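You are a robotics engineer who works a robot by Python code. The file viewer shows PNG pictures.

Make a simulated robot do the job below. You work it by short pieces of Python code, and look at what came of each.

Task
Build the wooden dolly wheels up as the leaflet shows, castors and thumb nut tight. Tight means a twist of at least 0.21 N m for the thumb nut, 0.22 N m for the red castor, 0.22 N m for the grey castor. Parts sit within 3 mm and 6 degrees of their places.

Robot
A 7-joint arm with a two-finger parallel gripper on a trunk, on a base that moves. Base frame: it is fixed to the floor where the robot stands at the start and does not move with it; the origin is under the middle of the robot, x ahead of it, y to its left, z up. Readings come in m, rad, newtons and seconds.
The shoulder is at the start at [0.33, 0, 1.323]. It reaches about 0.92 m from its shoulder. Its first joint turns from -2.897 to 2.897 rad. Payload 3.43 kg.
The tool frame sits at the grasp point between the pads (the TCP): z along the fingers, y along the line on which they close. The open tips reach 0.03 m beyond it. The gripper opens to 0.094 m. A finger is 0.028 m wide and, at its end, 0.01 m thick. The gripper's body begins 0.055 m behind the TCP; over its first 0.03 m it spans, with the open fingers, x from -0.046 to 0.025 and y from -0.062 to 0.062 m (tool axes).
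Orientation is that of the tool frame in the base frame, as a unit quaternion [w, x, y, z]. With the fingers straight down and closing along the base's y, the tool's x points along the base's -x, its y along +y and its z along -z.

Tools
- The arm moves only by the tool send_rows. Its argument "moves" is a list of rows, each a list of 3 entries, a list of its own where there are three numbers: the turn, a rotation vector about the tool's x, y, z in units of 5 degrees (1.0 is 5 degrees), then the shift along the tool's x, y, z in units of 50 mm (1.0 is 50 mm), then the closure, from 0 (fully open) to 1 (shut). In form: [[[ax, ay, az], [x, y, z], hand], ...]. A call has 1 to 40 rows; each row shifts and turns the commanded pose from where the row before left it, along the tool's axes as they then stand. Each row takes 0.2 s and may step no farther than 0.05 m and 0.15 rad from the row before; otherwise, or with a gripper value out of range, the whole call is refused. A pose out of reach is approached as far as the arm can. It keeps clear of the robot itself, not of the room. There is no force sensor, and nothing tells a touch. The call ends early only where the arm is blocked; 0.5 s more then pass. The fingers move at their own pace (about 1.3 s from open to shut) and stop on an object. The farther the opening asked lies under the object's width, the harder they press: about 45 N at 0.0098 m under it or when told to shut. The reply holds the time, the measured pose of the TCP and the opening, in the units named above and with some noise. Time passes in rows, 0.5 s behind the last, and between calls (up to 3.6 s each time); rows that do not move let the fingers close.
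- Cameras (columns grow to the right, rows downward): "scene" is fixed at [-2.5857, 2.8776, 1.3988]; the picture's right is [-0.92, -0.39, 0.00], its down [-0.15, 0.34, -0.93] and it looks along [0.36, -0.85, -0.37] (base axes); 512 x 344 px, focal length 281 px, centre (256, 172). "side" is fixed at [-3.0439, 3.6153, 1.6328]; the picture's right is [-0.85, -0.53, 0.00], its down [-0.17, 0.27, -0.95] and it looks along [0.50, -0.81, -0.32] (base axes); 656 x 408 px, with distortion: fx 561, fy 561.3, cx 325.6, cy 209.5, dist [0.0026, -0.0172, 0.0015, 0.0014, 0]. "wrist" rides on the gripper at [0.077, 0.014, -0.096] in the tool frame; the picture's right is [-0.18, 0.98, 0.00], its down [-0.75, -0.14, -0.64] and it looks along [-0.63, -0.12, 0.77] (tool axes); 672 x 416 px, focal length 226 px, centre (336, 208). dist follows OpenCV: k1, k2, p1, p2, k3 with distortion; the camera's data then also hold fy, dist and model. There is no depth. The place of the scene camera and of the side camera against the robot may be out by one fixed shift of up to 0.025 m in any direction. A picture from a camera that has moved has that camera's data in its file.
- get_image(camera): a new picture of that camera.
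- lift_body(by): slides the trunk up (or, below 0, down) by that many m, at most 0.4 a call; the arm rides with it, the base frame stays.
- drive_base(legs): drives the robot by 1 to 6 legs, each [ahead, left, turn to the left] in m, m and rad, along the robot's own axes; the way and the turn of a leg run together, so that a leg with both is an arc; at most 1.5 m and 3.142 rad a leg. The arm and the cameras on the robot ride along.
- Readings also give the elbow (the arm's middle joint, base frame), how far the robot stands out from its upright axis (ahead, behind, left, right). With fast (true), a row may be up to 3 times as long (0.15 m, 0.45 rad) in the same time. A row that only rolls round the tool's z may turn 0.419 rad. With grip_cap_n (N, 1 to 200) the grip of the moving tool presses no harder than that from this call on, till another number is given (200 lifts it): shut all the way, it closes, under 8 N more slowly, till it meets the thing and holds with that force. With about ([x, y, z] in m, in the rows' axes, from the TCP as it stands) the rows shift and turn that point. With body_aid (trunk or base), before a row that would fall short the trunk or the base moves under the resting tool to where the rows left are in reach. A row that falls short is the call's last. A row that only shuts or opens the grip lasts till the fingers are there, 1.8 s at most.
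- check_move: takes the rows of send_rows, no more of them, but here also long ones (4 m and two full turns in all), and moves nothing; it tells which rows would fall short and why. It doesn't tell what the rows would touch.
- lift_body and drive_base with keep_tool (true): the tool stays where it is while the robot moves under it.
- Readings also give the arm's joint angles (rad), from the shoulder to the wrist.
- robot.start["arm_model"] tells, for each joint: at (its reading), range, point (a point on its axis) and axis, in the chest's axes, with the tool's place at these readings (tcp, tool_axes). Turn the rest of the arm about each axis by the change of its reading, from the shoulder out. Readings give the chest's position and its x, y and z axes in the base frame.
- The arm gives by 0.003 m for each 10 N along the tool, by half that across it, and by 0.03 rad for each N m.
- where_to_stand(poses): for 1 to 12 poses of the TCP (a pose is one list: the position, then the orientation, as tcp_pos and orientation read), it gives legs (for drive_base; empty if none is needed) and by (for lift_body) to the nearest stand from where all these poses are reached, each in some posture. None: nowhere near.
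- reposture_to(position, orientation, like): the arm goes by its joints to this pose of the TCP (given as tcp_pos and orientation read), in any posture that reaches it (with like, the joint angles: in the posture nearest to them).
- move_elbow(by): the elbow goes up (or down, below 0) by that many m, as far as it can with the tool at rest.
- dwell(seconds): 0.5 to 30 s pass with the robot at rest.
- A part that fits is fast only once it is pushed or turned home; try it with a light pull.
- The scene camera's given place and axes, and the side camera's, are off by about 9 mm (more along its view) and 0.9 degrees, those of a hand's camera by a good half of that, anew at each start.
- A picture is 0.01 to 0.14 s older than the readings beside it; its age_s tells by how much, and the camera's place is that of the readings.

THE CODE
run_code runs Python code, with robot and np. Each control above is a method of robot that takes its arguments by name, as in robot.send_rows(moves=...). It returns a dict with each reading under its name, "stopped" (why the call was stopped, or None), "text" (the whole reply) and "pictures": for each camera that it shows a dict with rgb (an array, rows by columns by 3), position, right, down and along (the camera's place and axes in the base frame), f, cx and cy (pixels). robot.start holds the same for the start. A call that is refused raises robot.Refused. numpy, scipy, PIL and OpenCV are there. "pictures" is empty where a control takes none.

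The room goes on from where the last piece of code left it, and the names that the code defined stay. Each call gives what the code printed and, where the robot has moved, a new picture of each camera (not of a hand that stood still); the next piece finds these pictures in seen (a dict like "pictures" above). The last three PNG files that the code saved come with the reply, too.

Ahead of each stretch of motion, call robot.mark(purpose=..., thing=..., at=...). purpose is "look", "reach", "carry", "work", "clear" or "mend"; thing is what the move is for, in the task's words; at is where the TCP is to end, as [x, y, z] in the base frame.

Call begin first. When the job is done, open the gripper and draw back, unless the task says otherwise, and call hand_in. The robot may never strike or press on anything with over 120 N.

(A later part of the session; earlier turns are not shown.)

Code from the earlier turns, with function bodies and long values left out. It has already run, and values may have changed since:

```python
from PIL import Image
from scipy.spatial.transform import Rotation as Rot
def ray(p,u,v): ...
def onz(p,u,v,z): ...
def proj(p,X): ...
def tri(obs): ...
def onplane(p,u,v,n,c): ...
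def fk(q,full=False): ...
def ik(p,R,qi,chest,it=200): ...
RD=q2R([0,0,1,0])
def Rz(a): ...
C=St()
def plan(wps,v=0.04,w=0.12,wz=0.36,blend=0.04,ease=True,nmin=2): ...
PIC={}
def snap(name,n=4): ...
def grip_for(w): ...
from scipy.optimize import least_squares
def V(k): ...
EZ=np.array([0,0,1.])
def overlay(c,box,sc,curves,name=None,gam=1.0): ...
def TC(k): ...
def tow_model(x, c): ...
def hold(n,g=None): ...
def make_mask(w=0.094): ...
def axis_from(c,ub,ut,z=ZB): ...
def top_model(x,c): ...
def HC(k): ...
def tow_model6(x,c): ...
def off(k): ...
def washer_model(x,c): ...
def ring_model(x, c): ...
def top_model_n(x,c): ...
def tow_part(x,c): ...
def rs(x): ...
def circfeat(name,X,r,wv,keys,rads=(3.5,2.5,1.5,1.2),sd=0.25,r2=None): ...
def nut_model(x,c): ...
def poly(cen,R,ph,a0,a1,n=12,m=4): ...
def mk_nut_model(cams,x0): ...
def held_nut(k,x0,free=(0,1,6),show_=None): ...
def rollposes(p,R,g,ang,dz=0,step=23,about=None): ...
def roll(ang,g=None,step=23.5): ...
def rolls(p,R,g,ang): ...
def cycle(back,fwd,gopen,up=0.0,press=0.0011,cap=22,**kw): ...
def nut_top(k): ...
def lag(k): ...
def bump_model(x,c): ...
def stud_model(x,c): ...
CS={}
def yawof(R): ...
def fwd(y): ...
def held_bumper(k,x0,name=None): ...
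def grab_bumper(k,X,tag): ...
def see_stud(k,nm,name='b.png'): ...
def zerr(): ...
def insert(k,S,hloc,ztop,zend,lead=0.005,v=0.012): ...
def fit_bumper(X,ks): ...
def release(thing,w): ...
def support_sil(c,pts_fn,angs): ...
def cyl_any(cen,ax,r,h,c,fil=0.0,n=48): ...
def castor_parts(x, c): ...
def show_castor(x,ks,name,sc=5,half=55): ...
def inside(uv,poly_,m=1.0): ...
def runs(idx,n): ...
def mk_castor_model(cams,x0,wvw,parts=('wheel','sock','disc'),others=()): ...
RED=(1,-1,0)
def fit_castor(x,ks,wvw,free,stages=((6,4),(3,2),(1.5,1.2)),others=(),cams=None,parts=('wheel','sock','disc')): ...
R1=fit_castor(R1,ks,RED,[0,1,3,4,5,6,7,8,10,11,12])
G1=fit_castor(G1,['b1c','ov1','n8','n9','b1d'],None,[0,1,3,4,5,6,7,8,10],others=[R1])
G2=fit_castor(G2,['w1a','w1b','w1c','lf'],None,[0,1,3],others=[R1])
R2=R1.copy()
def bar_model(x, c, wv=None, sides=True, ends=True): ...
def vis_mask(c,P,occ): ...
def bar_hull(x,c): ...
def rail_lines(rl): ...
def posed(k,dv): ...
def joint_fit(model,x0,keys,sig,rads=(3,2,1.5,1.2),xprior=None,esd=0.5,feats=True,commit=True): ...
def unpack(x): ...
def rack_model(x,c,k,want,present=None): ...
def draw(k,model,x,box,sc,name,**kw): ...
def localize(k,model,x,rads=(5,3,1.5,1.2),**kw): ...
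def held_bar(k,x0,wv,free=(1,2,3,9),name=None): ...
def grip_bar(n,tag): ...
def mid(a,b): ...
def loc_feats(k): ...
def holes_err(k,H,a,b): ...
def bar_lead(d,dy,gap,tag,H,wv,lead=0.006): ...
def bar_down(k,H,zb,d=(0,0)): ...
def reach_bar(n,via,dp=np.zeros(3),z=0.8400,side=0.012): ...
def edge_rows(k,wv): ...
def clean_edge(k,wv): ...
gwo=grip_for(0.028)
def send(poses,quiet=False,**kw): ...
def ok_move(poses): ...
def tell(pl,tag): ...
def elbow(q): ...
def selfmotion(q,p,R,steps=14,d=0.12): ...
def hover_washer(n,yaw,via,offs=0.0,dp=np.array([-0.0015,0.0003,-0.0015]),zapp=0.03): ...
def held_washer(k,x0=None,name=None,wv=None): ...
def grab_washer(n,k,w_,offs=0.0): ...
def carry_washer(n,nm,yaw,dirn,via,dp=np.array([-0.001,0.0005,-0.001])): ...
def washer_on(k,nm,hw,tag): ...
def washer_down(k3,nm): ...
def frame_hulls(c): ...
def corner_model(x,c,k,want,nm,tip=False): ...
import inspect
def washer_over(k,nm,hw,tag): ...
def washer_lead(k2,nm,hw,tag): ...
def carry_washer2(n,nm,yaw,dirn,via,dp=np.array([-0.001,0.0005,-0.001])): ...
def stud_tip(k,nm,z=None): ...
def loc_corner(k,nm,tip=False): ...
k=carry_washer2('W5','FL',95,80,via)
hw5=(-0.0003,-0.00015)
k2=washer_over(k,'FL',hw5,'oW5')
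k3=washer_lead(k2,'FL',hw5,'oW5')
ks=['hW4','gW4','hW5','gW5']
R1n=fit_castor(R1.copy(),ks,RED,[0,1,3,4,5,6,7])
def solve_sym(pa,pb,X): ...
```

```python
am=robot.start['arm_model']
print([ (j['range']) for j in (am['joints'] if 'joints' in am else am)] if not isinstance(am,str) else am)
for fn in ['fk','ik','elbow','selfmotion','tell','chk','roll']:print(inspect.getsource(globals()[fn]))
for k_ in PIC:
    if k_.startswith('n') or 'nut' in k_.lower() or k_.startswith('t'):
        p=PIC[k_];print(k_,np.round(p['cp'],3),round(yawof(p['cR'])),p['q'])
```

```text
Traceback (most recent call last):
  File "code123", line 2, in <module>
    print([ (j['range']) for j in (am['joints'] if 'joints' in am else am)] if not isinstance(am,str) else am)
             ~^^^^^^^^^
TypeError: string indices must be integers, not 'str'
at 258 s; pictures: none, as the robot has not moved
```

```python
print(am)
for k_ in PIC:
    p=PIC[k_]
    if 'cp' in p and np.linalg.norm(p['cp'][:2]-[0.813,0.236])<0.004:print(k_,np.round(p['cp'],3),round(yawof(p['cR'])),p.get('q'))
```

```text
{'at': [-1.94499, 1.44932, 1.38178, 1.91777, -1.51913, -1.78914, 0.04398], 'range': [[-2.86234, 2.86234], [-1.15192, 2.16421], [-2.56563, 2.56563], [0.03491, 2.56563], [-2.86234, 2.86234], [-2.00713, 2.00713], [-3.00197, 3.00197]], 'point': [[-0.0001, -0.0002, 0.1003], [-0.0001, -0.0002, 0.0003], [-0.0405, 0.1026, -0.0132], [-0.1008, 0.3568, -0.0377], [0.0007, 0.3989, -0.0168], [0.2217, 0.344, 0.0317], [0.2217, 0.344, -0.0383]], 'axis': [[0.0001, 0.0002, -1.0], [0.9308, 0.3655, 0.0002], [-0.3628, 0.924, -0.1211], [0.2185, -0.042, -0.9749], [0.9753, 0.0433, 0.2167], [0.0444, -0.999, 0.0], [0.0, 0.0, -1.0]], 'slides': [False, False, False, False, False, False, False], 'tcp': [0.2217, 0.344, -0.1733], 'tool_axes':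 [[-1.0, -0.0005, 0.0], [-0.0005, 1.0, 0.0], [0.0, 0.0, -1.0]]}
w1f [0.815 0.238 0.87 ] 91 [-1.258, 0.922, 1.868, 2.243, -0.89, -1.766, -2.602]
w1g [0.815 0.238 0.861] 91 [-1.269, 0.916, 1.89, 2.229, -0.873, -1.747, -2.592]
n5 [0.815 0.236 0.874] 105 [-1.351, 0.82, 1.967, 2.159, -0.75, -1.712, -2.735]
n6 [0.815 0.236 0.87 ] 105 [-1.354, 0.819, 1.972, 2.15, -0.747, -1.705, -2.731]
n7 [0.815 0.236 0.868] 150 [-0.693, 1.546, 2.363, 2.103, -1.075, -0.927, 2.077]
n8 [0.815 0.236 0.868] 135 [-0.689, 1.541, 2.37, 2.096, -1.066, -0.92, 2.335]
n9 [0.815 0.236 0.867] 135 [-0.695, 1.536, 2.365, 2.096, -1.068, -0.93, 2.34]
n10 [0.815 0.236 0.866] -75 [-0.916, 1.333, 2.203, 2.107, -1.009, -1.187, -0.07]
n11 [0.815 0.236 0.866] 135 [-0.712, 1.527, 2.349, 2.101, -1.072, -0.948, 2.358]
n12 [0.815 0.236 0.866] -5 [-1.168, 1.044, 2.053, 2.119, -0.881, -1.491, -1.023]
n120 [0.815 0.236 0.866] -115 [-0.801, 1.44, 2.286, 2.094, -1.044, -1.049, 0.513]
n13 [0.815 0.236 0.866] -129 [-0.749, 1.492, 2.328, 2.096, -1.056, -0.981, 0.71]
at 258 s; pictures: none, as the robot has not moved
```

```python
def longrows(seq):
    rows=[];p,R=C.p.copy(),C.R
    for P,y in seq:
        y0=longrows.y;dy=y-y0;n=max(1,int(np.ceil(abs(dy)/120)))
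        p0=p.copy()
        for i in range(1,n+1):
            Pn=p0+(np.array(P)-p0)*i/n;Rn=Rz(y0+dy*i/n)@RD
            rows.append([list(np.degrees(Rot.from_matrix(R.T@Rn).as_rotvec())/5),list(R.T@(Pn-p)/0.05),0.5]);p,R=Pn,Rn
        longrows.y=y
    return rows
def test(seq,y0):
    longrows.y=y0;print(robot.check_move(moves=longrows(seq))['text'])
def simq(seq,y0,q=None):
    q=np.array(C.last['joint angles'] if q is None else q);ch=np.array(C.last['chest position']);p=C.p.copy();y=y0
    for P,yy in seq:
        n=int(max(np.linalg.norm(np.array(P)-p)/0.02,abs(yy-y)/8))+1
        for i in range(1,n+1):q,e=ik(p+(np.array(P)-p)*i/n,Rz(y+(yy-y)*i/n)@RD,q,ch)
        p=np.array(P);y=yy;print(np.round(P,3),yy,np.round(q,2),'elbow',np.round(fk(q,True)[2][3]+ch,3),'e %.4f'%e)
for nm,ys in (('NL',120),('NL',140),('FL',115)):
    S=[*CS[nm][:2],0.955]
    seq=[([0.922,0.313,0.93],95),([0.9627,0.5097,0.93],54),([0.9627,0.5097,0.9045],54),([0.9627,0.5097,0.98],54),(S,ys),(S,ys-360),(S,ys-200)]
    print(nm,ys);test(seq,95);simq(seq,95)
```

```text
NL 120
would fall short: row 5, 6, 7, 8, 9, 10 (row 5: joint 4, 7 at its end (1 is at the shoulder); short by 0.008 m and 0.017 rad; the last pose is in reach with the trunk moved by 0.05 m; with body_aid the robot looks for a place from which the rows are in reach)
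[0.922 0.313 0.93 ] 95 [-1.2   1.11  1.74  1.92 -1.08 -1.58 -2.42] elbow [0.705 0.563 1.149] e 0.0000
[0.963 0.51  0.93 ] 54 [-1.37  1.29  1.77  1.54 -1.29 -1.37 -1.17] elbow [0.657 0.61  1.211] e 0.0000
[0.963 0.51  0.904] 54 [-1.36  1.25  1.8   1.5  -1.26 -1.34 -1.16] elbow [0.659 0.605 1.197] e 0.0000
[0.963 0.51  0.98 ] 54 [-1.38  1.36  1.72  1.6  -1.35 -1.44 -1.2 ] elbow [0.655 0.618 1.237] e 0.0000
[0.701 0.307 0.955] 120 [-1.75  1.07  2.09  2.57 -0.88 -1.74 -3.  ] elbow [0.527 0.588 1.128] e 0.0058
[0.701 0.307 0.955] -240 [-0.97  1.75  2.42  2.57 -0.89 -1.    2.45] elbow [0.78  0.562 1.358] e 0.0072
[0.701 0.307 0.955] -80 [-1.65  1.17  2.11  2.57 -0.91 -1.65  0.39] elbow [0.555 0.605 1.157] e 0.0042
NL 140
would fall short: row 5, 6, 7, 8, 9, 10 (row 5: joint 4, 7 at its end (1 is at the shoulder); short by 0.014 m and 0.07 rad; the last pose is in reach with the trunk moved by 0.05 m; with body_aid the robot looks for a place from which the rows are in reach)
[0.922 0.313 0.93 ] 95 [-1.2   1.11  1.74  1.92 -1.08 -1.58 -2.42] elbow [0.705 0.563 1.149] e 0.0000
[0.963 0.51  0.93 ] 54 [-1.37  1.29  1.77  1.54 -1.29 -1.37 -1.17] elbow [0.657 0.61  1.211] e 0.0000
[0.963 0.51  0.904] 54 [-1.36  1.25  1.8   1.5  -1.26 -1.34 -1.16] elbow [0.659 0.605 1.197] e 0.0000
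[0.963 0.51  0.98 ] 54 [-1.38  1.36  1.72  1.6  -1.35 -1.44 -1.2 ] elbow [0.655 0.618 1.237] e 0.0000
[0.701 0.307 0.955] 140 [-2.07  0.79  2.1   2.57 -0.75 -2.   -3.  ] elbow [0.459 0.506 1.047] e 0.0144
[0.701 0.307 0.955] -220 [-0.97  1.75  2.42  2.57 -0.89 -1.    2.1 ] elbow [0.78  0.562 1.358] e 0.0072
[0.701 0.307 0.955] -60 [-1.65  1.17  2.11  2.57 -0.91 -1.65  0.04] elbow [0.555 0.605 1.157] e 0.0042
FL 115
would fall short: row 8, 9 (row 8: the arm would meet the robot's body; short by 0.0 m and 0.349 rad; another posture of the arm reaches the last pose; with body_aid the robot looks for a place from which the rows are in reach)
[0.922 0.313 0.93 ] 95 [-1.2   1.11  1.74  1.92 -1.08 -1.58 -2.42] elbow [0.705 0.563 1.149] e 0.0000
[0.963 0.51  0.93 ] 54 [-1.37  1.29  1.77  1.54 -1.29 -1.37 -1.17] elbow [0.657 0.61  1.211] e 0.0000
[0.963 0.51  0.904] 54 [-1.36  1.25  1.8   1.5  -1.26 -1.34 -1.16] elbow [0.659 0.605 1.197] e 0.0000
[0.963 0.51  0.98 ] 54 [-1.38  1.36  1.72  1.6  -1.35 -1.44 -1.2 ] elbow [0.655 0.618 1.237] e 0.0000
[0.921 0.314 0.955] 115 [-1.19  1.14  1.7   1.95 -1.12 -1.62 -2.79] elbow [0.709 0.567 1.161] e 0.0000
[0.921 0.314 0.955] -245 [-0.85  1.82  2.3   1.93 -1.57 -0.81  3.  ] elbow [0.813 0.526 1.388] e 0.0860
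[0.921 0.314 0.955] -85 [-0.85  1.82  2.3   1.93 -1.57 -0.81  0.5 ] elbow [0.813 0.527 1.388] e 0.0000
at 258 s; pictures: scene, wrist, side
```

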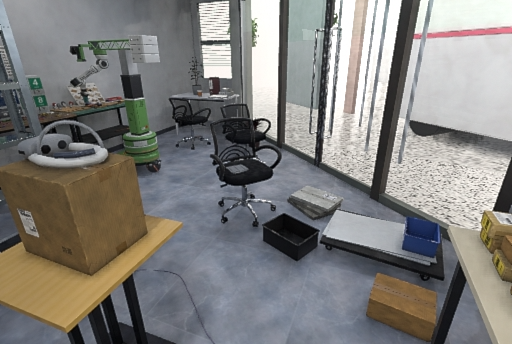

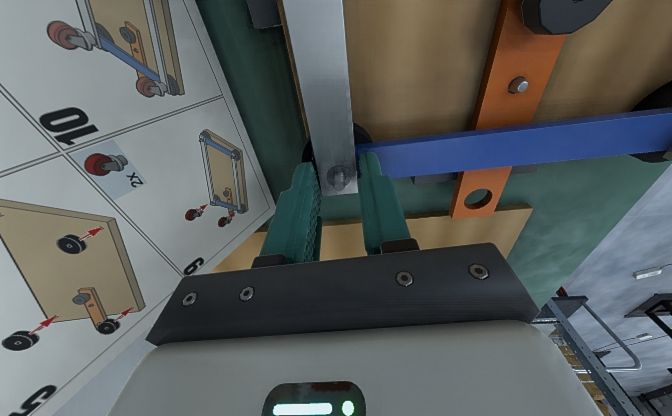

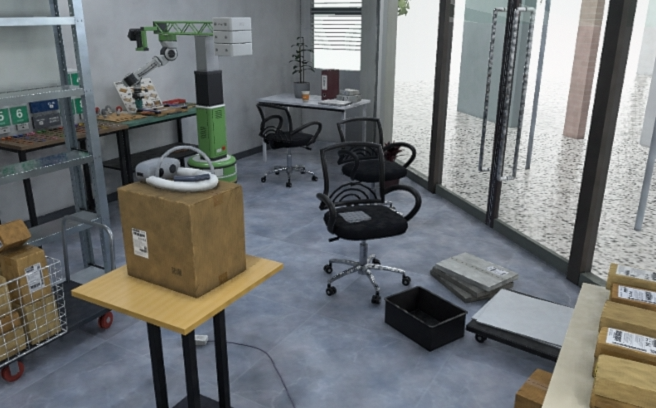

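```python
print(C.last['text'])
tgt=np.array([1.03,0.78,1.0])
for k_,p in PIC.items():
    if 'cp' not in p:continue
    c=V(k_);d=(tgt-c['position'])@c['along']
    if d>0.05:
        u=proj(c,tgt)
        if 0<u[0]<672 and 0<u[1]<416 and make_mask(p.get('w',0.094))[int(u[1]),int(u[0])]:print(k_,np.round(p['cp'],3),np.round(u))
print(list(PIC.keys()))
```

```text
clock: 257.5
tcp_pos: [0.9228, 0.313, 0.8807]
orientation: [0.001, 0.737, -0.675, 0.002]
grip_width: 0.0285
joint angles: [-1.204, 1.049, 1.812, 1.836, -1.007, -1.499, -2.374]
elbow: [0.6965, 0.5536, 1.1324]
joints allow a turn about the tool's z of: [3.316, -1.222]
trunk travel left (down, up): [-0.516, 0.094]
robot x, y, heading: [0.221, 0.2696, 0.002]
stands out: [0.792, 0.45, 0.366, 0.32]
chest position: [0.5507, 0.2703, 1.3208]
chest axes: [[1.0, -0.0001, -0.0002], [0.0001, 1.0, -0.0001], [0.0002, 0.0001, 1.0]]
start [0.552 0.345 1.148] [579. 305.]
ov1 [0.738 0.281 1.15 ] [588. 195.]
['start', 'ov1', 'lf', 'lf2', 'rack1', 'tow1', 'tow2', 'tow3', 'tow4', 'tow5', 'tow6', 'tow7', 'w1a', 'w1b', 'w1c', 'w1d', 'w1e', 'w1f', 'w1g', 'n1', 'n2', 'n3', 'n4', 'n5', 'n6', 'n7', 'n8', 'n9', 'n10', 'n11', 'n12', 'n120', 'n13', 'b1a', 'b1b', 'b1c', 'b1d', 'b2a', 'b2b', 'b2c', 'b2d', 'b3a', 'b3b', 'b3c', 'b3d', 'b4a', 'b4b', 'b4c', 'b4d', 'bb1a', 'bb1b', 'bb1c', 'bb1d', 'bb1e', 'bb2a', 'bb2b', 'bb2c', 'bb2d', 'bb2e', 'gb1a', 'gb1b', 'gb1c', 'gb1d', 'gb1e', 'gb2a', 'gb2b', 'gb2c', 'gb2d', 'gb2e', 'mid1', 'hW2', 'gW2', 'cW2', 'pW21', 'pW22', 'pW23', 'pW23r', 'hW3', 'gW3', 'cW3', 'oW31', 'oW32', 'oW32r', 'hW4', 'gW4', 'cW4', 'oW41', 'oW42', 'oW42r', 'hW5', 'gW5', 'cW5', 'oW51', 'oW52', 'oW52r']
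at 258 s; pictures: none, as the robot has not moved
```

```python
def grid_curves():
    cv=[]
    for z,col in ((0.80,(0,255,0)),(0.95,(255,255,0)),(1.10,(255,0,0))):
        cv.append((np.linspace([0.95,0.76,z],[1.19,0.76,z],20),col))
    cv.append((np.linspace([0.95,0.76,0.8],[0.95,0.76,1.1],20),(0,255,255)))
    return cv
overlay(V('ov1'),(400,60,672,330),4,grid_curves(),'a.png',gam=0.8)
overlay(V('start'),(400,100,672,370),4,grid_curves(),'b.png',gam=0.8)
overlay(V('hW3'),(336,100,672,416),3,grid_curves(),'c.png',gam=0.8)
```

```text
at 258 s; pictures: a.png, b.png, c.png
```

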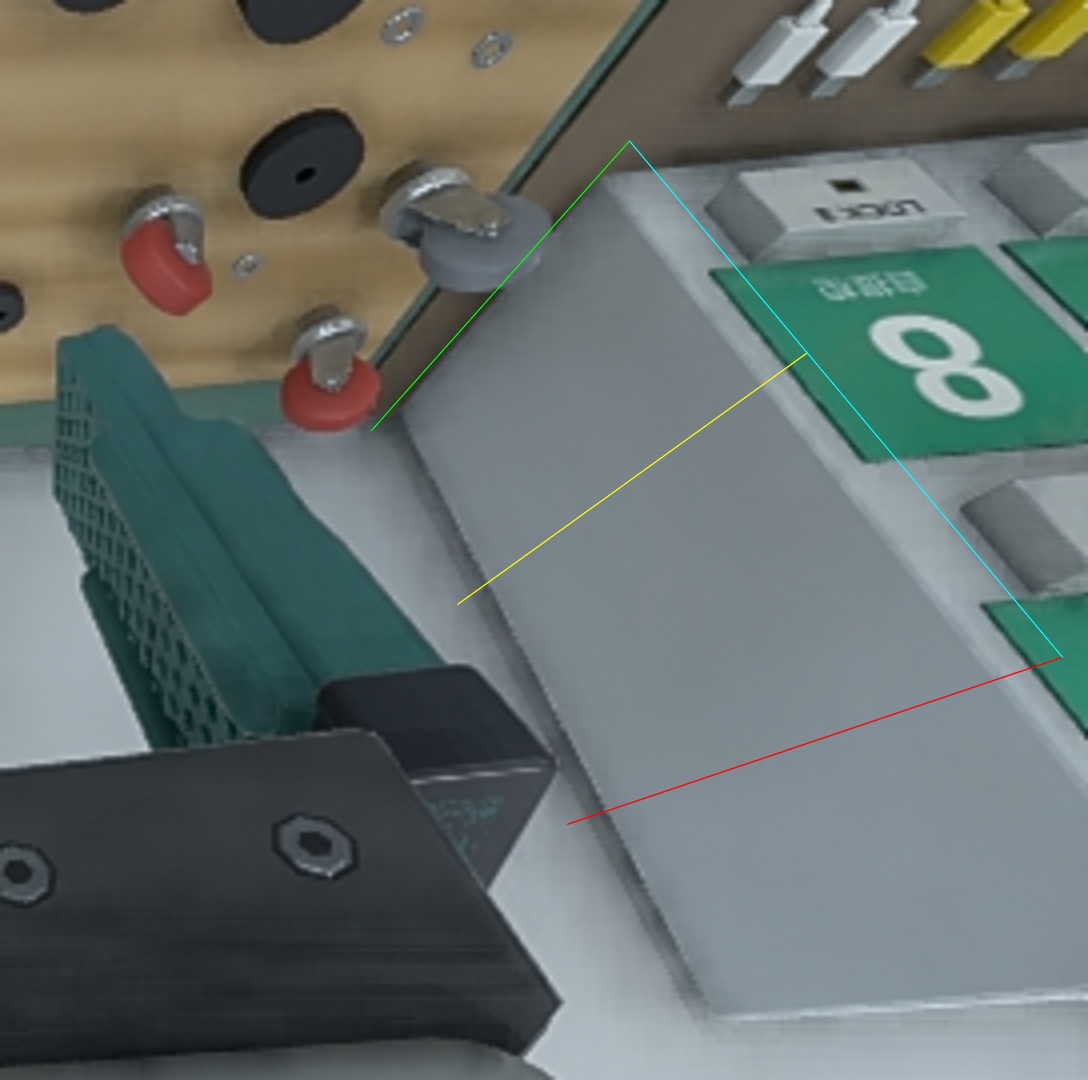

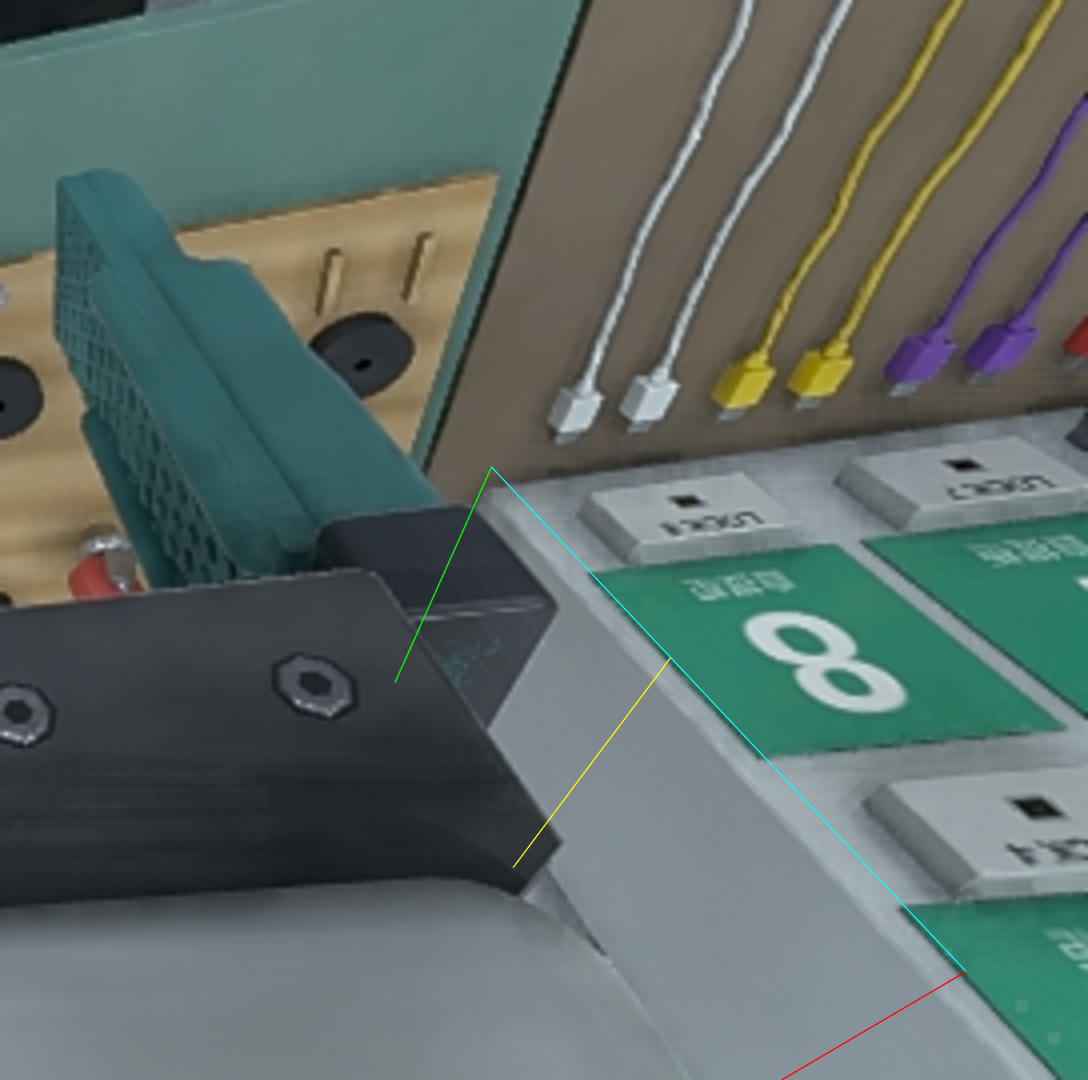

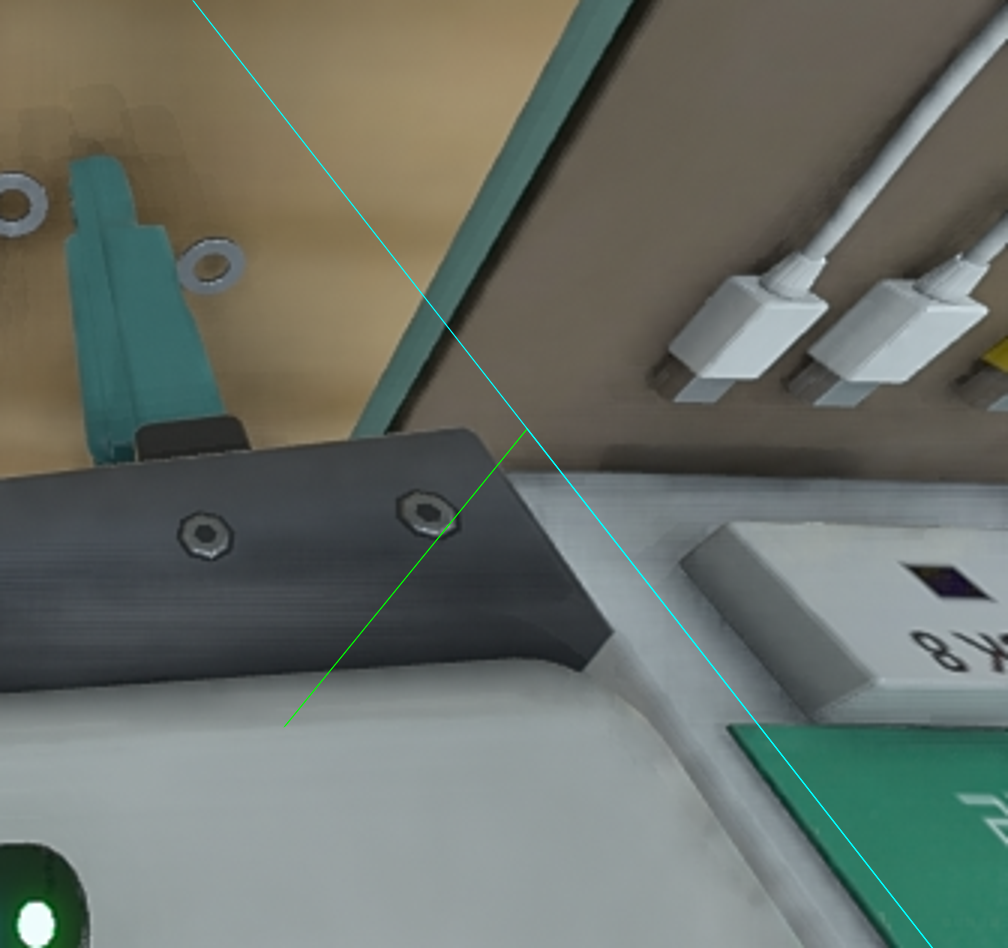

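```python
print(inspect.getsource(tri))
def tri2(obs):
    A=[];b=[]
    for k_,u in obs:
        c=V(k_);d=ray(c,*u);d=d/np.linalg.norm(d);M=np.eye(3)-np.outer(d,d);A.append(M);b.append(M@c['position'])
    X=np.linalg.lstsq(np.vstack(A),np.concatenate(b),rcond=None)[0];print(np.round(X,4),[np.round(proj(V(k_),X)-u,1) for k_,u in obs]);return X
Xs=tri2([('ov1',(578,127.5)),('start',(547.5,243.25)),('hW3',(578.7,342))])
for dx in (0,0.003,0.006):
    Xc=onplane(V('ov1'),550.75,104.25,np.array([1,0,0.]),Xs[0]+dx);print('corner',Xc,'far bottom',onz(V('ov1'),500.5,162.5,Xc[2]))
    print('far top',onplane(V('ov1'),578.75,314.5,np.array([0,1,0.]),Xc[1]))
simq([([0.922,0.313,0.93],95),([0.96,0.42,0.96],100),([1.0578,0.6485,0.94],109.5),([1.0578,0.6485,0.9045],109.5)],95)
```

```text
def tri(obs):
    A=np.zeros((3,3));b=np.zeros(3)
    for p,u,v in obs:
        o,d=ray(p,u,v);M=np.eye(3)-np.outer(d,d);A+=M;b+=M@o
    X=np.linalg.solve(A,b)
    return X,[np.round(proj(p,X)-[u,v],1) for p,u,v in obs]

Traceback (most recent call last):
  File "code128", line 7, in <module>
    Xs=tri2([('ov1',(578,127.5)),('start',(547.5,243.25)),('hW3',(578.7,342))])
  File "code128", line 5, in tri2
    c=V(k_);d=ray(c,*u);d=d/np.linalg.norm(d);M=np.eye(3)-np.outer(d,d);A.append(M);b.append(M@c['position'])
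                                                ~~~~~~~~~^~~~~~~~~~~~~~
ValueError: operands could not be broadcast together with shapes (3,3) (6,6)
at 258 s; pictures: none, as the robot has not moved
```

```python
Xs,e=tri([(V('ov1'),578,127.5),(V('start'),547.5,243.25),(V('hW3'),578.7,342)]);print(Xs,e)
for dx in (0,0.003,0.006):
    Xc=onplane(V('ov1'),550.75,104.25,np.array([1,0,0.]),Xs[0]+dx);print('corner',Xc,'far bottom',onz(V('ov1'),500.5,162.5,Xc[2]))
    print('far top',onplane(V('ov1'),578.75,314.5,np.array([0,1,0.]),Xc[1]))
simq([([0.922,0.313,0.93],95),([0.96,0.42,0.96],100),([1.0578,0.6485,0.94],109.5),([1.0578,0.6485,0.9045],109.5)],95)
s=robot.get_image(camera='side')['pictures']['side'];im=np.mean([np.asarray(robot.get_image(camera='side')['pictures']['side']['rgb'],float) for i in range(6)],0)
Image.fromarray(im[10:130,100:240].astype(np.uint8)).resize((1120,960),Image.BICUBIC).save('a.png')
```

```text
[0.9675 0.7733 0.8789] [array([-0.3,  0.1]), array([-0.2,  0.2]), array([ 1.5, -0.5])]
corner [0.9675 0.7572 0.8052] far bottom [1.1602 0.7634 0.8052]
far top [1.1571 0.7572 1.2074]
corner [0.9705 0.7614 0.8016] far bottom [1.1649 0.7677 0.8016]
far top [1.1618 0.7614 1.2073]
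corner [0.9735 0.7656 0.798 ] far bottom [1.1696 0.772  0.798 ]
far top [1.1665 0.7656 1.2073]
[0.922 0.313 0.93 ] 95 [-1.2   1.11  1.74  1.92 -1.08 -1.58 -2.42] elbow [0.705 0.563 1.149] e 0.0000
[0.96 0.42 0.96] 100 [-1.3   1.2   1.65  1.74 -1.19 -1.56 -2.2 ] elbow [0.678 0.592 1.183] e 0.0000
[1.058 0.648 0.94 ] 109.5 [-1.1   1.26  1.48  0.76 -1.29 -1.4  -1.58] elbow [0.744 0.569 1.21 ] e 0.0000
[1.058 0.648 0.904] 109.5 [-1.07  1.21  1.49  0.67 -1.28 -1.34 -1.53] elbow [0.752 0.557 1.194] e 0.0000
at 258 s; pictures: a.png
```

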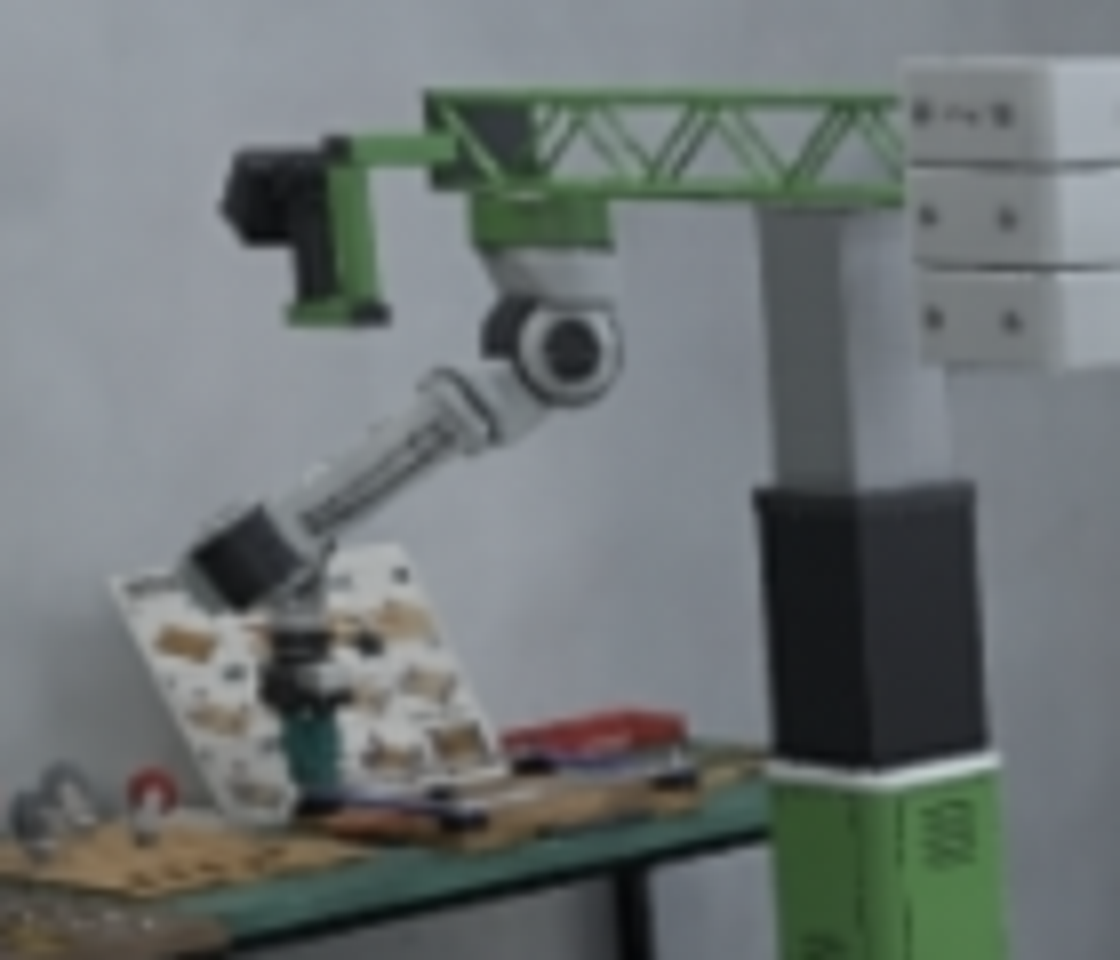

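```python
print({k:v for k,v in robot.start.items() if k not in('pictures','arm_model','text')})
q=np.array(robot.start['joint angles']);p,R,pts,axs=fk(q,True);print(pts+robot.start['chest position'],axs)
q=np.array(C.last['joint angles']);p,R,pts,axs=fk(q,True);print(pts+C.last['chest position'],axs)
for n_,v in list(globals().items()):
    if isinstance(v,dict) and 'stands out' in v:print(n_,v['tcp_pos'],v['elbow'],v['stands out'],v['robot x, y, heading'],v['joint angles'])
s=robot.start['pictures']
Image.fromarray(np.asarray(s['side']['rgb'])[0:130,160:330]).resize((1190,910),Image.BICUBIC).save('a.png')
```

```text
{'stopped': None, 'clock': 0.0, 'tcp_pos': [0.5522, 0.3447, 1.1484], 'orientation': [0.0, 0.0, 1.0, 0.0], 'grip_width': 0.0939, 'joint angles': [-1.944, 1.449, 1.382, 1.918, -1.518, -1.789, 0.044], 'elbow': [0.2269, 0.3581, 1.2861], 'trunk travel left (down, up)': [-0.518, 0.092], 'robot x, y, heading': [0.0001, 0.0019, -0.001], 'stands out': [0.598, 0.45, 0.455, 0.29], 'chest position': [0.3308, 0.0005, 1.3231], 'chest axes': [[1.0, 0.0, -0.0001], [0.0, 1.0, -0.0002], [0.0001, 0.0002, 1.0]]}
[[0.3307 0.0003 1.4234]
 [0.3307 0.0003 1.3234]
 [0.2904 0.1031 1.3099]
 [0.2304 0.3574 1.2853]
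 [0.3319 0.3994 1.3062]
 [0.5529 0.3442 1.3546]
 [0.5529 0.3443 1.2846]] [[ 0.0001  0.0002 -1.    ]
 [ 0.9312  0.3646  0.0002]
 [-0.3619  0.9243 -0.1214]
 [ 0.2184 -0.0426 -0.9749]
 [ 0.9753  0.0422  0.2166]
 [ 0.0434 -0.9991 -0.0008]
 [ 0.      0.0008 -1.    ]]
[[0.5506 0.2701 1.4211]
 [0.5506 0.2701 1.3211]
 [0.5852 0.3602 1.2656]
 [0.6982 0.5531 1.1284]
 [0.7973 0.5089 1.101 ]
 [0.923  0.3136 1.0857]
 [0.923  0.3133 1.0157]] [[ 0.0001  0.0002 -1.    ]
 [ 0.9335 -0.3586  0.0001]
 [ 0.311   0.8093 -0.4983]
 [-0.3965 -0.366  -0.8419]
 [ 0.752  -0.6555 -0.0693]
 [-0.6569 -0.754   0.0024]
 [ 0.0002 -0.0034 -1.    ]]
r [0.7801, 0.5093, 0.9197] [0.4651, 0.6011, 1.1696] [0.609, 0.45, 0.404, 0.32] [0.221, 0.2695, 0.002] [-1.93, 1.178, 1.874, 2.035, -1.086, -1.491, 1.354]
at 258 s; pictures: a.png
```

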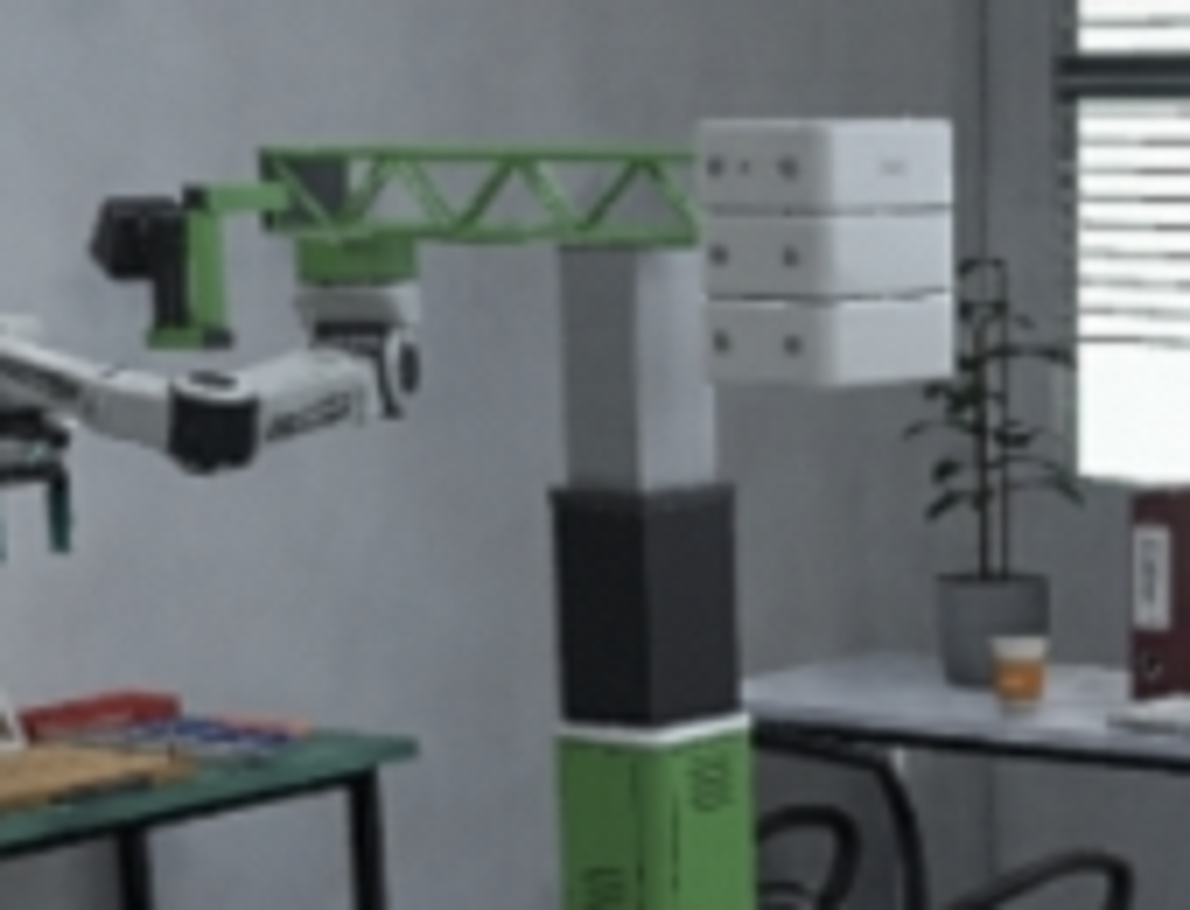

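```python
ch=np.array(C.last['chest position'])
def ymax(q,ch_=None):
    ch_=ch if ch_ is None else ch_
    p,R,pts,axs=fk(q,True);w=pts[5]-axs[5]*0.065+ch_;return w[1]+0.047,w
qn=np.array(C.last['joint angles']);print(ymax(qn),ymax(np.array(robot.start['joint angles']),np.array(robot.start['chest position'])))
P2=np.array([1.0578,0.6485,0.9045]);Rr=Rz(109.5)@RD
q,e=ik(P2,Rr,[-1.07,1.21,1.49,0.67,-1.28,-1.34,-1.53],ch)
fam=[q]
for i in range(22):
    pp,RR,pts,axs=fk(q,True);J=np.vstack([np.cross(axs,pp-pts).T,axs.T]);n=np.linalg.svd(J)[2][-1]
    if n[2]<0:n=-n
    q,e=ik(P2,Rr,q+0.18*n,ch);fam.append(q)
    print(i,np.round(q,2),'elbow',np.round(elbow(q),3),'ymax %.3f'%ymax(q)[0],'e %.4f'%e)
```

```text
(np.float64(0.4095891812413308), array([0.9657, 0.3626, 1.0855])) (np.float64(0.45614973071164555), array([0.55  , 0.4091, 1.3546]))
0 [-1.06  1.25  1.61  0.66 -1.4  -1.3  -1.54] elbow [0.754 0.56  1.204] ymax 0.756 e 0.0000
1 [-1.06  1.29  1.73  0.66 -1.52 -1.26 -1.54] elbow [0.757 0.562 1.213] ymax 0.756 e 0.0000
2 [-1.05  1.33  1.85  0.66 -1.64 -1.21 -1.54] elbow [0.76  0.563 1.223] ymax 0.756 e 0.0000
3 [-1.04  1.37  1.97  0.66 -1.76 -1.17 -1.54] elbow [0.763 0.563 1.232] ymax 0.756 e 0.0000
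4 [-1.02  1.4   2.09  0.67 -1.88 -1.12 -1.53] elbow [0.767 0.563 1.241] ymax 0.756 e 0.0000
5 [-1.01  1.44  2.2   0.68 -2.01 -1.08 -1.52] elbow [0.771 0.562 1.25 ] ymax 0.756 e 0.0000
6 [-0.99  1.47  2.32  0.69 -2.13 -1.04 -1.5 ] elbow [0.776 0.561 1.259] ymax 0.755 e 0.0000
7 [-0.96  1.5   2.43  0.71 -2.26 -1.   -1.48] elbow [0.781 0.559 1.268] ymax 0.754 e 0.0000
8 [-0.94  1.53  2.54  0.73 -2.38 -0.96 -1.45] elbow [0.786 0.556 1.277] ymax 0.754 e 0.0000
9 [-0.93  1.54  2.57  0.73 -2.41 -0.95 -1.44] elbow [0.787 0.555 1.278] ymax 0.753 e 0.0000
10 [-0.93  1.54  2.57  0.73 -2.41 -0.95 -1.44] elbow [0.787 0.555 1.278] ymax 0.753 e 0.0000
11 [-0.93  1.54  2.57  0.73 -2.41 -0.95 -1.44] elbow [0.787 0.555 1.278] ymax 0.753 e 0.0000
12 [-0.93  1.54  2.57  0.73 -2.41 -0.95 -1.44] elbow [0.787 0.555 1.278] ymax 0.753 e 0.0000
13 [-0.93  1.54  2.57  0.73 -2.41 -0.95 -1.44] elbow [0.787 0.555 1.278] ymax 0.753 e 0.0000
14 [-0.93  1.54  2.57  0.73 -2.41 -0.95 -1.44] elbow [0.787 0.555 1.278] ymax 0.753 e 0.0000
15 [-0.93  1.54  2.57  0.73 -2.41 -0.95 -1.44] elbow [0.787 0.555 1.278] ymax 0.753 e 0.0000
16 [-0.93  1.54  2.57  0.73 -2.41 -0.95 -1.44] elbow [0.787 0.555 1.278] ymax 0.753 e 0.0000
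17 [-0.93  1.54  2.57  0.73 -2.41 -0.95 -1.44] elbow [0.787 0.555 1.278] ymax 0.753 e 0.0000
18 [-0.93  1.54  2.57  0.73 -2.41 -0.95 -1.44] elbow [0.787 0.555 1.278] ymax 0.753 e 0.0000
19 [-0.93  1.54  2.57  0.73 -2.41 -0.95 -1.44] elbow [0.787 0.555 1.278] ymax 0.753 e 0.0000
20 [-0.93  1.54  2.57  0.73 -2.41 -0.95 -1.44] elbow [0.787 0.555 1.278] ymax 0.753 e 0.0000
21 [-0.93  1.54  2.57  0.73 -2.41 -0.95 -1.44] elbow [0.787 0.555 1.278] ymax 0.753 e 0.0000
at 258 s; pictures: none, as the robot has not moved
```

```python
q=fam[0].copy();fam=[q]
for i in range(26):
    pp,RR,pts,axs=fk(q,True);J=np.vstack([np.cross(axs,pp-pts).T,axs.T]);n=np.linalg.svd(J)[2][-1]
    if n[2]>0:n=-n
    q,e=ik(P2,Rr,q+0.18*n,ch);fam.append(q)
    print(i+1,np.round(q,2),'elbow',np.round(elbow(q),3),'ymax %.3f'%ymax(q)[0],'e %.4f'%e)
```

```text
1 [-1.06  1.17  1.37  0.68 -1.16 -1.39 -1.52] elbow [0.75  0.554 1.185] ymax 0.756 e 0.0000
2 [-1.06  1.13  1.24  0.69 -1.05 -1.43 -1.5 ] elbow [0.748 0.55  1.175] ymax 0.755 e 0.0000
3 [-1.05  1.09  1.12  0.7  -0.93 -1.47 -1.49] elbow [0.748 0.546 1.165] ymax 0.755 e 0.0000
4 [-1.04  1.05  1.    0.72 -0.82 -1.51 -1.46] elbow [0.747 0.54  1.155] ymax 0.754 e 0.0000
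5 [-1.02  1.02  0.87  0.74 -0.71 -1.55 -1.43] elbow [0.748 0.534 1.146] ymax 0.753 e 0.0000
6 [-0.99  0.98  0.75  0.76 -0.6  -1.58 -1.4 ] elbow [0.749 0.527 1.137] ymax 0.752 e 0.0000
7 [-0.96  0.94  0.62  0.78 -0.49 -1.61 -1.37] elbow [0.751 0.519 1.128] ymax 0.751 e 0.0000
8 [-0.93  0.91  0.49  0.8  -0.38 -1.64 -1.33] elbow [0.753 0.51  1.12 ] ymax 0.750 e 0.0000
9 [-0.88  0.88  0.36  0.82 -0.28 -1.67 -1.29] elbow [0.757 0.501 1.113] ymax 0.748 e 0.0000
10 [-0.84  0.86  0.24  0.85 -0.18 -1.69 -1.25] elbow [0.761 0.491 1.107] ymax 0.747 e 0.0000
11 [-0.79  0.84  0.11  0.87 -0.08 -1.71 -1.21] elbow [0.766 0.481 1.101] ymax 0.745 e 0.0000
12 [-0.73  0.83 -0.02  0.9   0.02 -1.72 -1.16] elbow [0.771 0.47  1.097] ymax 0.743 e 0.0000
13 [-0.68  0.82 -0.15  0.92  0.11 -1.73 -1.11] elbow [0.778 0.46  1.094] ymax 0.741 e 0.0000
14 [-0.62  0.81 -0.28  0.94  0.21 -1.73 -1.06] elbow [0.785 0.449 1.092] ymax 0.739 e 0.0000
15 [-0.56  0.82 -0.41  0.97  0.3  -1.73 -1.01] elbow [0.792 0.438 1.092] ymax 0.736 e 0.0000
16 [-0.49  0.82 -0.54  0.99  0.39 -1.73 -0.96] elbow [0.8   0.427 1.093] ymax 0.733 e 0.0000
17 [-0.43  0.84 -0.67  1.01  0.49 -1.71 -0.91] elbow [0.809 0.416 1.095] ymax 0.731 e 0.0000
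18 [-0.38  0.86 -0.8   1.03  0.58 -1.7  -0.86] elbow [0.819 0.405 1.1  ] ymax 0.728 e 0.0000
19 [-0.32  0.89 -0.93  1.06  0.68 -1.67 -0.81] elbow [0.829 0.395 1.106] ymax 0.725 e 0.0000
20 [-0.28  0.93 -1.05  1.07  0.77 -1.64 -0.77] elbow [0.839 0.385 1.114] ymax 0.722 e 0.0000
21 [-0.23  0.98 -1.17  1.09  0.87 -1.6  -0.72] elbow [0.849 0.377 1.125] ymax 0.720 e 0.0000
22 [-0.2   1.03 -1.29  1.11  0.97 -1.55 -0.67] elbow [0.86  0.37  1.138] ymax 0.717 e 0.0000
23 [-0.18  1.08 -1.41  1.12  1.07 -1.49 -0.63] elbow [0.87  0.364 1.153] ymax 0.714 e 0.0000
24 [-0.16  1.14 -1.53  1.13  1.16 -1.43 -0.6 ] elbow [0.879 0.361 1.169] ymax 0.712 e 0.0000
25 [-0.15  1.21 -1.64  1.14  1.26 -1.37 -0.57] elbow [0.887 0.36  1.188] ymax 0.710 e 0.0000
26 [-0.16  1.28 -1.75  1.15  1.36 -1.29 -0.55] elbow [0.893 0.362 1.207] ymax 0.709 e 0.0000
at 258 s; pictures: none, as the robot has not moved
```

```python
def simq2(seq,p,y,q,ch_,verb=True):
    q=np.array(q);p=np.array(p)
    for P,yy in seq:
        n=int(max(np.linalg.norm(np.array(P)-p)/0.02,abs(yy-y)/8))+1
        for i in range(1,n+1):q,e=ik(p+(np.array(P)-p)*i/n,Rz(y+(yy-y)*i/n)@RD,q,ch_)
        p=np.array(P);y=yy
        if verb:print(np.round(P,3),yy,np.round(q,2),'elbow',np.round(fk(q,True)[2][3]+ch_,3),'ymax %.3f'%ymax(q,ch_)[0],'e %.4f'%e)
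    return q
def jpath(qa,qb,ch_):
    for u in np.linspace(0,1,11):
        q=qa+(qb-qa)*u;p,R,pts,axs=fk(q,True);print('%.1f'%u,np.round(p+ch_,3),'tip',np.round(p+ch_+R[:,2]*0.031,3),'tilt %.1f'%np.degrees(np.arccos(-R[2,2])),'elbow',np.round(pts[3]+ch_,3),'ymax %.3f'%ymax(q,ch_)[0])
qa=simq2([([0.935,0.345,0.96],97)],C.p,95,qn,ch)
qb=simq2([([1.0578,0.6485,0.935],109.5),([1.04,0.60,0.975],109.5)],P2,109.5,fam[17],ch)
jpath(qa,qb,ch)
ch2=ch+[0,0,0.085];S=[*CS['FL'][:2],0.955]
for i in (14,17):
    print(i);simq2([([0.96,0.45,1.0],140),(S,165),(S,0),(S,-195),(S,165),(S,-195)],P2+[0,0,0.085],109.5,fam[i],ch2)
```

```text
[0.935 0.345 0.96 ] 97 [-1.23  1.16  1.68  1.9  -1.15 -1.6  -2.38] elbow [0.699 0.577 1.169] ymax 0.442 e 0.0000
[1.058 0.648 0.935] 109.5 [-0.43  0.85 -0.66  1.08  0.49 -1.79 -0.9 ] elbow [0.814 0.414 1.1  ] ymax 0.730 e 0.0000
[1.04  0.6   0.975] 109.5 [-0.32  0.75 -0.63  1.4   0.46 -2.01 -0.9 ] elbow [0.806 0.378 1.071] ymax 0.681 e 0.0000
0.0 [0.935 0.345 0.96 ] tip [0.935 0.345 0.929] tilt 0.0 elbow [0.699 0.577 1.169] ymax 0.442
0.1 [1.016 0.353 1.012] tip [1.023 0.354 0.982] tilt 13.1 elbow [0.725 0.56  1.163] ymax 0.443
0.2 [1.079 0.369 1.07 ] tip [1.091 0.372 1.042] tilt 24.0 elbow [0.747 0.541 1.157] ymax 0.452
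0.3 [1.123 0.396 1.124] tip [1.139 0.401 1.098] tilt 32.1 elbow [0.766 0.522 1.151] ymax 0.471
0.4 [1.15  0.433 1.166] tip [1.167 0.44  1.141] tilt 37.0 elbow [0.782 0.502 1.143] ymax 0.498
0.5 [1.16  0.477 1.187] tip [1.177 0.485 1.162] tilt 38.4 elbow [0.794 0.482 1.134] ymax 0.532
0.6 [1.157 0.522 1.184] tip [1.173 0.532 1.159] tilt 36.3 elbow [0.803 0.461 1.124] ymax 0.570
0.7 [1.142 0.563 1.157] tip [1.155 0.571 1.131] tilt 30.9 elbow [0.808 0.441 1.112] ymax 0.607
0.8 [1.118 0.592 1.109] tip [1.127 0.599 1.081] tilt 22.7 elbow [0.81 0.42 1.1 ] ymax 0.640
0.9 [1.083 0.605 1.046] tip [1.088 0.609 1.016] tilt 12.2 elbow [0.81  0.399 1.086] ymax 0.665
1.0 [1.04  0.6   0.975] tip [1.04  0.6   0.944] tilt 0.0 elbow [0.806 0.378 1.071] ymax 0.681
14
[0.96 0.45 1.  ] 140 [ 0.49  0.55 -1.35  1.95  0.6  -2.01 -1.33] elbow [0.745 0.209 1.094] ymax 0.526 e 0.0000
[0.921 0.314 0.955] 165 [ 1.18  0.5  -1.81  2.1   0.52 -1.93 -2.02] elbow [0.649 0.126 1.076] ymax 0.403 e 0.0000
[0.921 0.314 0.955] 0 [ 1.18  0.32 -1.69  2.07  0.35 -2.01  0.67] elbow [0.628 0.179 1.053] ymax 0.412 e 0.0000
[0.921 0.314 0.955] -195 [-1.34  0.65  1.56  1.87 -0.67 -1.81  3.  ] elbow [0.637 0.479 1.11 ] ymax 0.420 e 0.0000
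[0.921 0.314 0.955] 165 [-1.36  0.29  1.27  1.94 -0.3  -2.01 -2.91] elbow [0.61  0.376 1.053] ymax 0.426 e 0.0000
[0.921 0.314 0.955] -195 [-0.96  1.45  2.18  1.79 -1.29 -1.02  2.46] elbow [0.784 0.553 1.342] ymax 0.399 e 0.0000
17
[0.96 0.45 1.  ] 140 [ 0.49  0.55 -1.35  1.95  0.6  -2.01 -1.33] elbow [0.745 0.209 1.094] ymax 0.526 e 0.0000
[0.921 0.314 0.955] 165 [ 1.18  0.5  -1.81  2.1   0.52 -1.93 -2.02] elbow [0.649 0.126 1.076] ymax 0.403 e 0.0000
[0.921 0.314 0.955] 0 [ 1.18  0.32 -1.69  2.07  0.35 -2.01  0.67] elbow [0.628 0.179 1.053] ymax 0.412 e 0.0000
[0.921 0.314 0.955] -195 [-1.34  0.65  1.56  1.87 -0.67 -1.81  3.  ] elbow [0.637 0.479 1.11 ] ymax 0.420 e 0.0000
[0.921 0.314 0.955] 165 [-1.36  0.29  1.27  1.94 -0.3  -2.01 -2.91] elbow [0.61  0.376 1.053] ymax 0.426 e 0.0000
[0.921 0.314 0.955] -195 [-0.96  1.45  2.18  1.79 -1.29 -1.02  2.46] elbow [0.784 0.553 1.342] ymax 0.399 e 0.0000
at 258 s; pictures: none, as the robot has not moved
```

```python
c=V('hW5')
for u in [(30,15),(75,110),(137,243)]:print(np.round(onz(c,*u,0.80),4))
R2[4:8]=R1n[4:8];R1=R1n
show_castor(R2,['hW5','gW5'],'a.png',sc=6,half=50)
show_castor(G2,['hW5','gW5'],'b.png',sc=2,half=150)
Wp=np.r_[R2[:2],0.94]+0.035*fwd(289.5)
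qw=simq2([([0.93,0.33,0.93],97),([0.98,0.46,0.955],104),(Wp,109.5)],C.p,95,qn,ch)
```

```text
[1.1811 0.5497 0.8   ]
[1.1785 0.5959 0.8   ]
[1.1722 0.7234 0.8   ]
[0.93 0.33 0.93] 97 [-1.22  1.11  1.73  1.89 -1.09 -1.57 -2.4 ] elbow [0.7   0.567 1.152] ymax 0.426 e 0.0000
[0.98  0.46  0.955] 104 [-1.3   1.2   1.63  1.61 -1.2  -1.53 -2.14] elbow [0.678 0.593 1.186] ymax 0.569 e 0.0000
[1.069 0.616 0.94 ] 109.5 [-1.08  1.25  1.49  0.83 -1.28 -1.41 -1.66] elbow [0.749 0.565 1.207] ymax 0.726 e 0.0000
at 258 s; pictures: a.png, b.png
```

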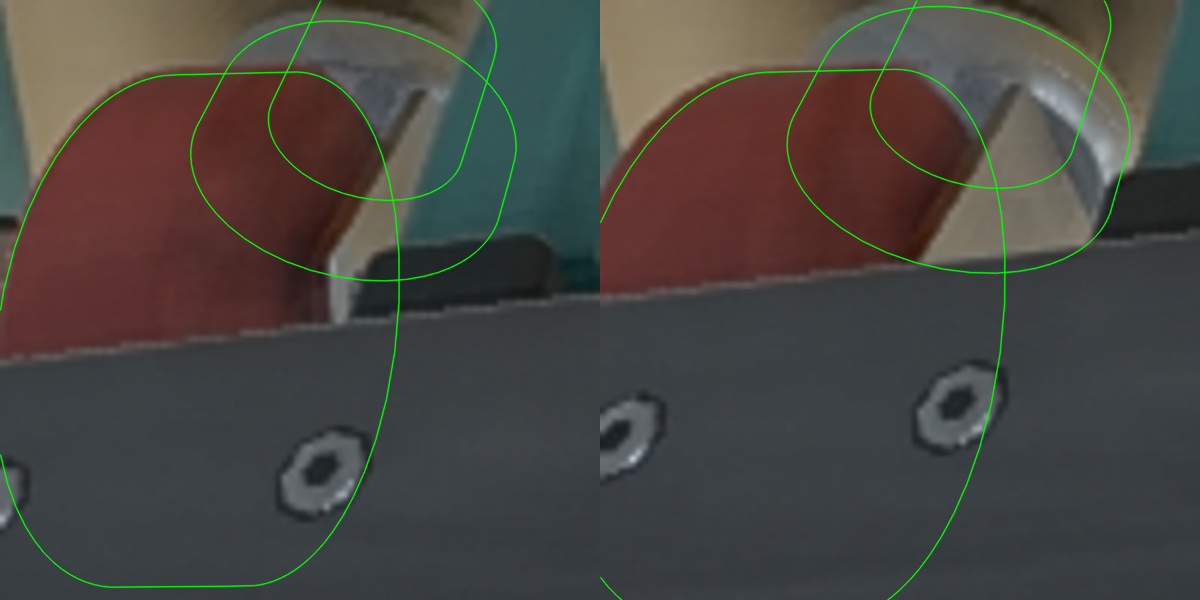

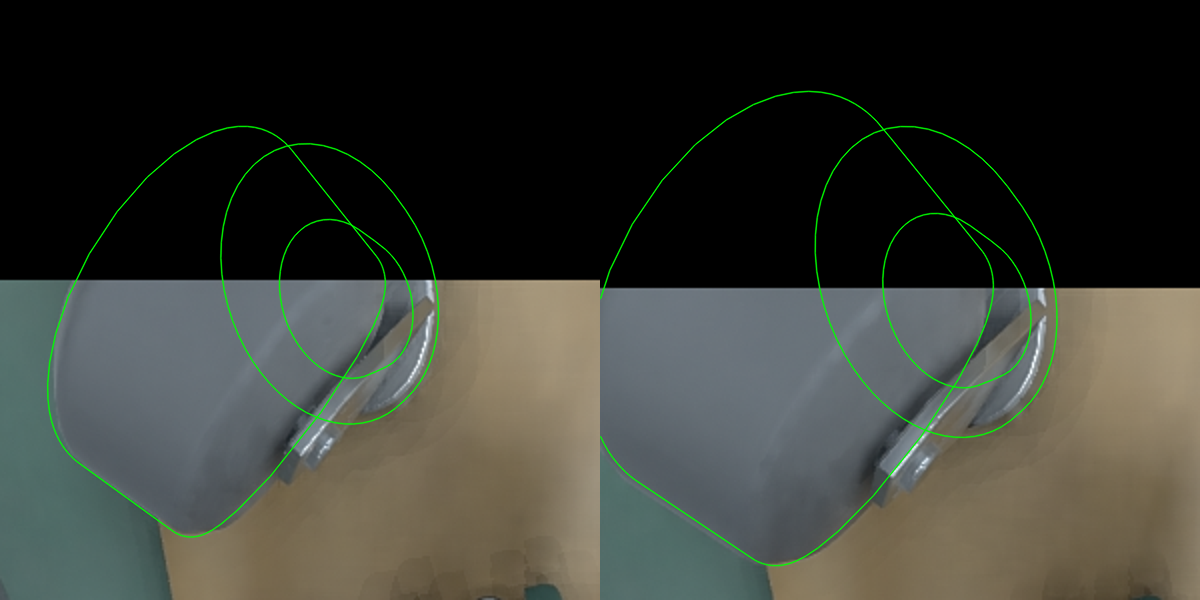

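```python
p0=C.p.copy();gco=grip_for(0.042)
robot.mark(purpose='clear',thing='washer',at=[p0[0],p0[1],0.91])
robot.mark(purpose='reach',thing='red castor',at=[R2[0],R2[1],0.9045])
Rr=Rz(109.5)@RD
pl=plan([(p0+[0,0,0.03],C.R,gwo,0.03),(np.array([0.955,0.40,0.95]),Rz(101)@RD,gco),(np.array([1.052,0.575,0.95]),Rr,gco),(Wp,Rr,gco,0.03)],blend=0.03,v=0.046);ok_move(pl)
r=send(pl);print(r['elbow'],r['stands out'],ymax(np.array(r['joint angles']),np.array(r['chest position'])),r['stands out'][2]+r['robot x, y, heading'][1],r['stands out'][0]+r['robot x, y, heading'][0])
snap('r2a',6);show_castor(R2,['r2a'],'a.png',sc=7,half=65)
```

```text
t 260.2 stop None tcp [1.0696 0.6156 0.9395] err mm [ 0.1  0.1 -0.5] rot err deg [-0.12  0.23 -0.12] w 0.0422
   q [-1.079, 1.251, 1.485, 0.819, -1.279, -1.419, -1.66] chest [0.5505, 0.2698, 1.3207]
[0.7463, 0.5621, 1.2054] [0.904, 0.45, 0.454, 0.32] (np.float64(0.7257920150548635), array([1.0542, 0.6788, 1.1456])) 0.7235 1.125
at 260 s; pictures: scene, wrist, side, a.png
```

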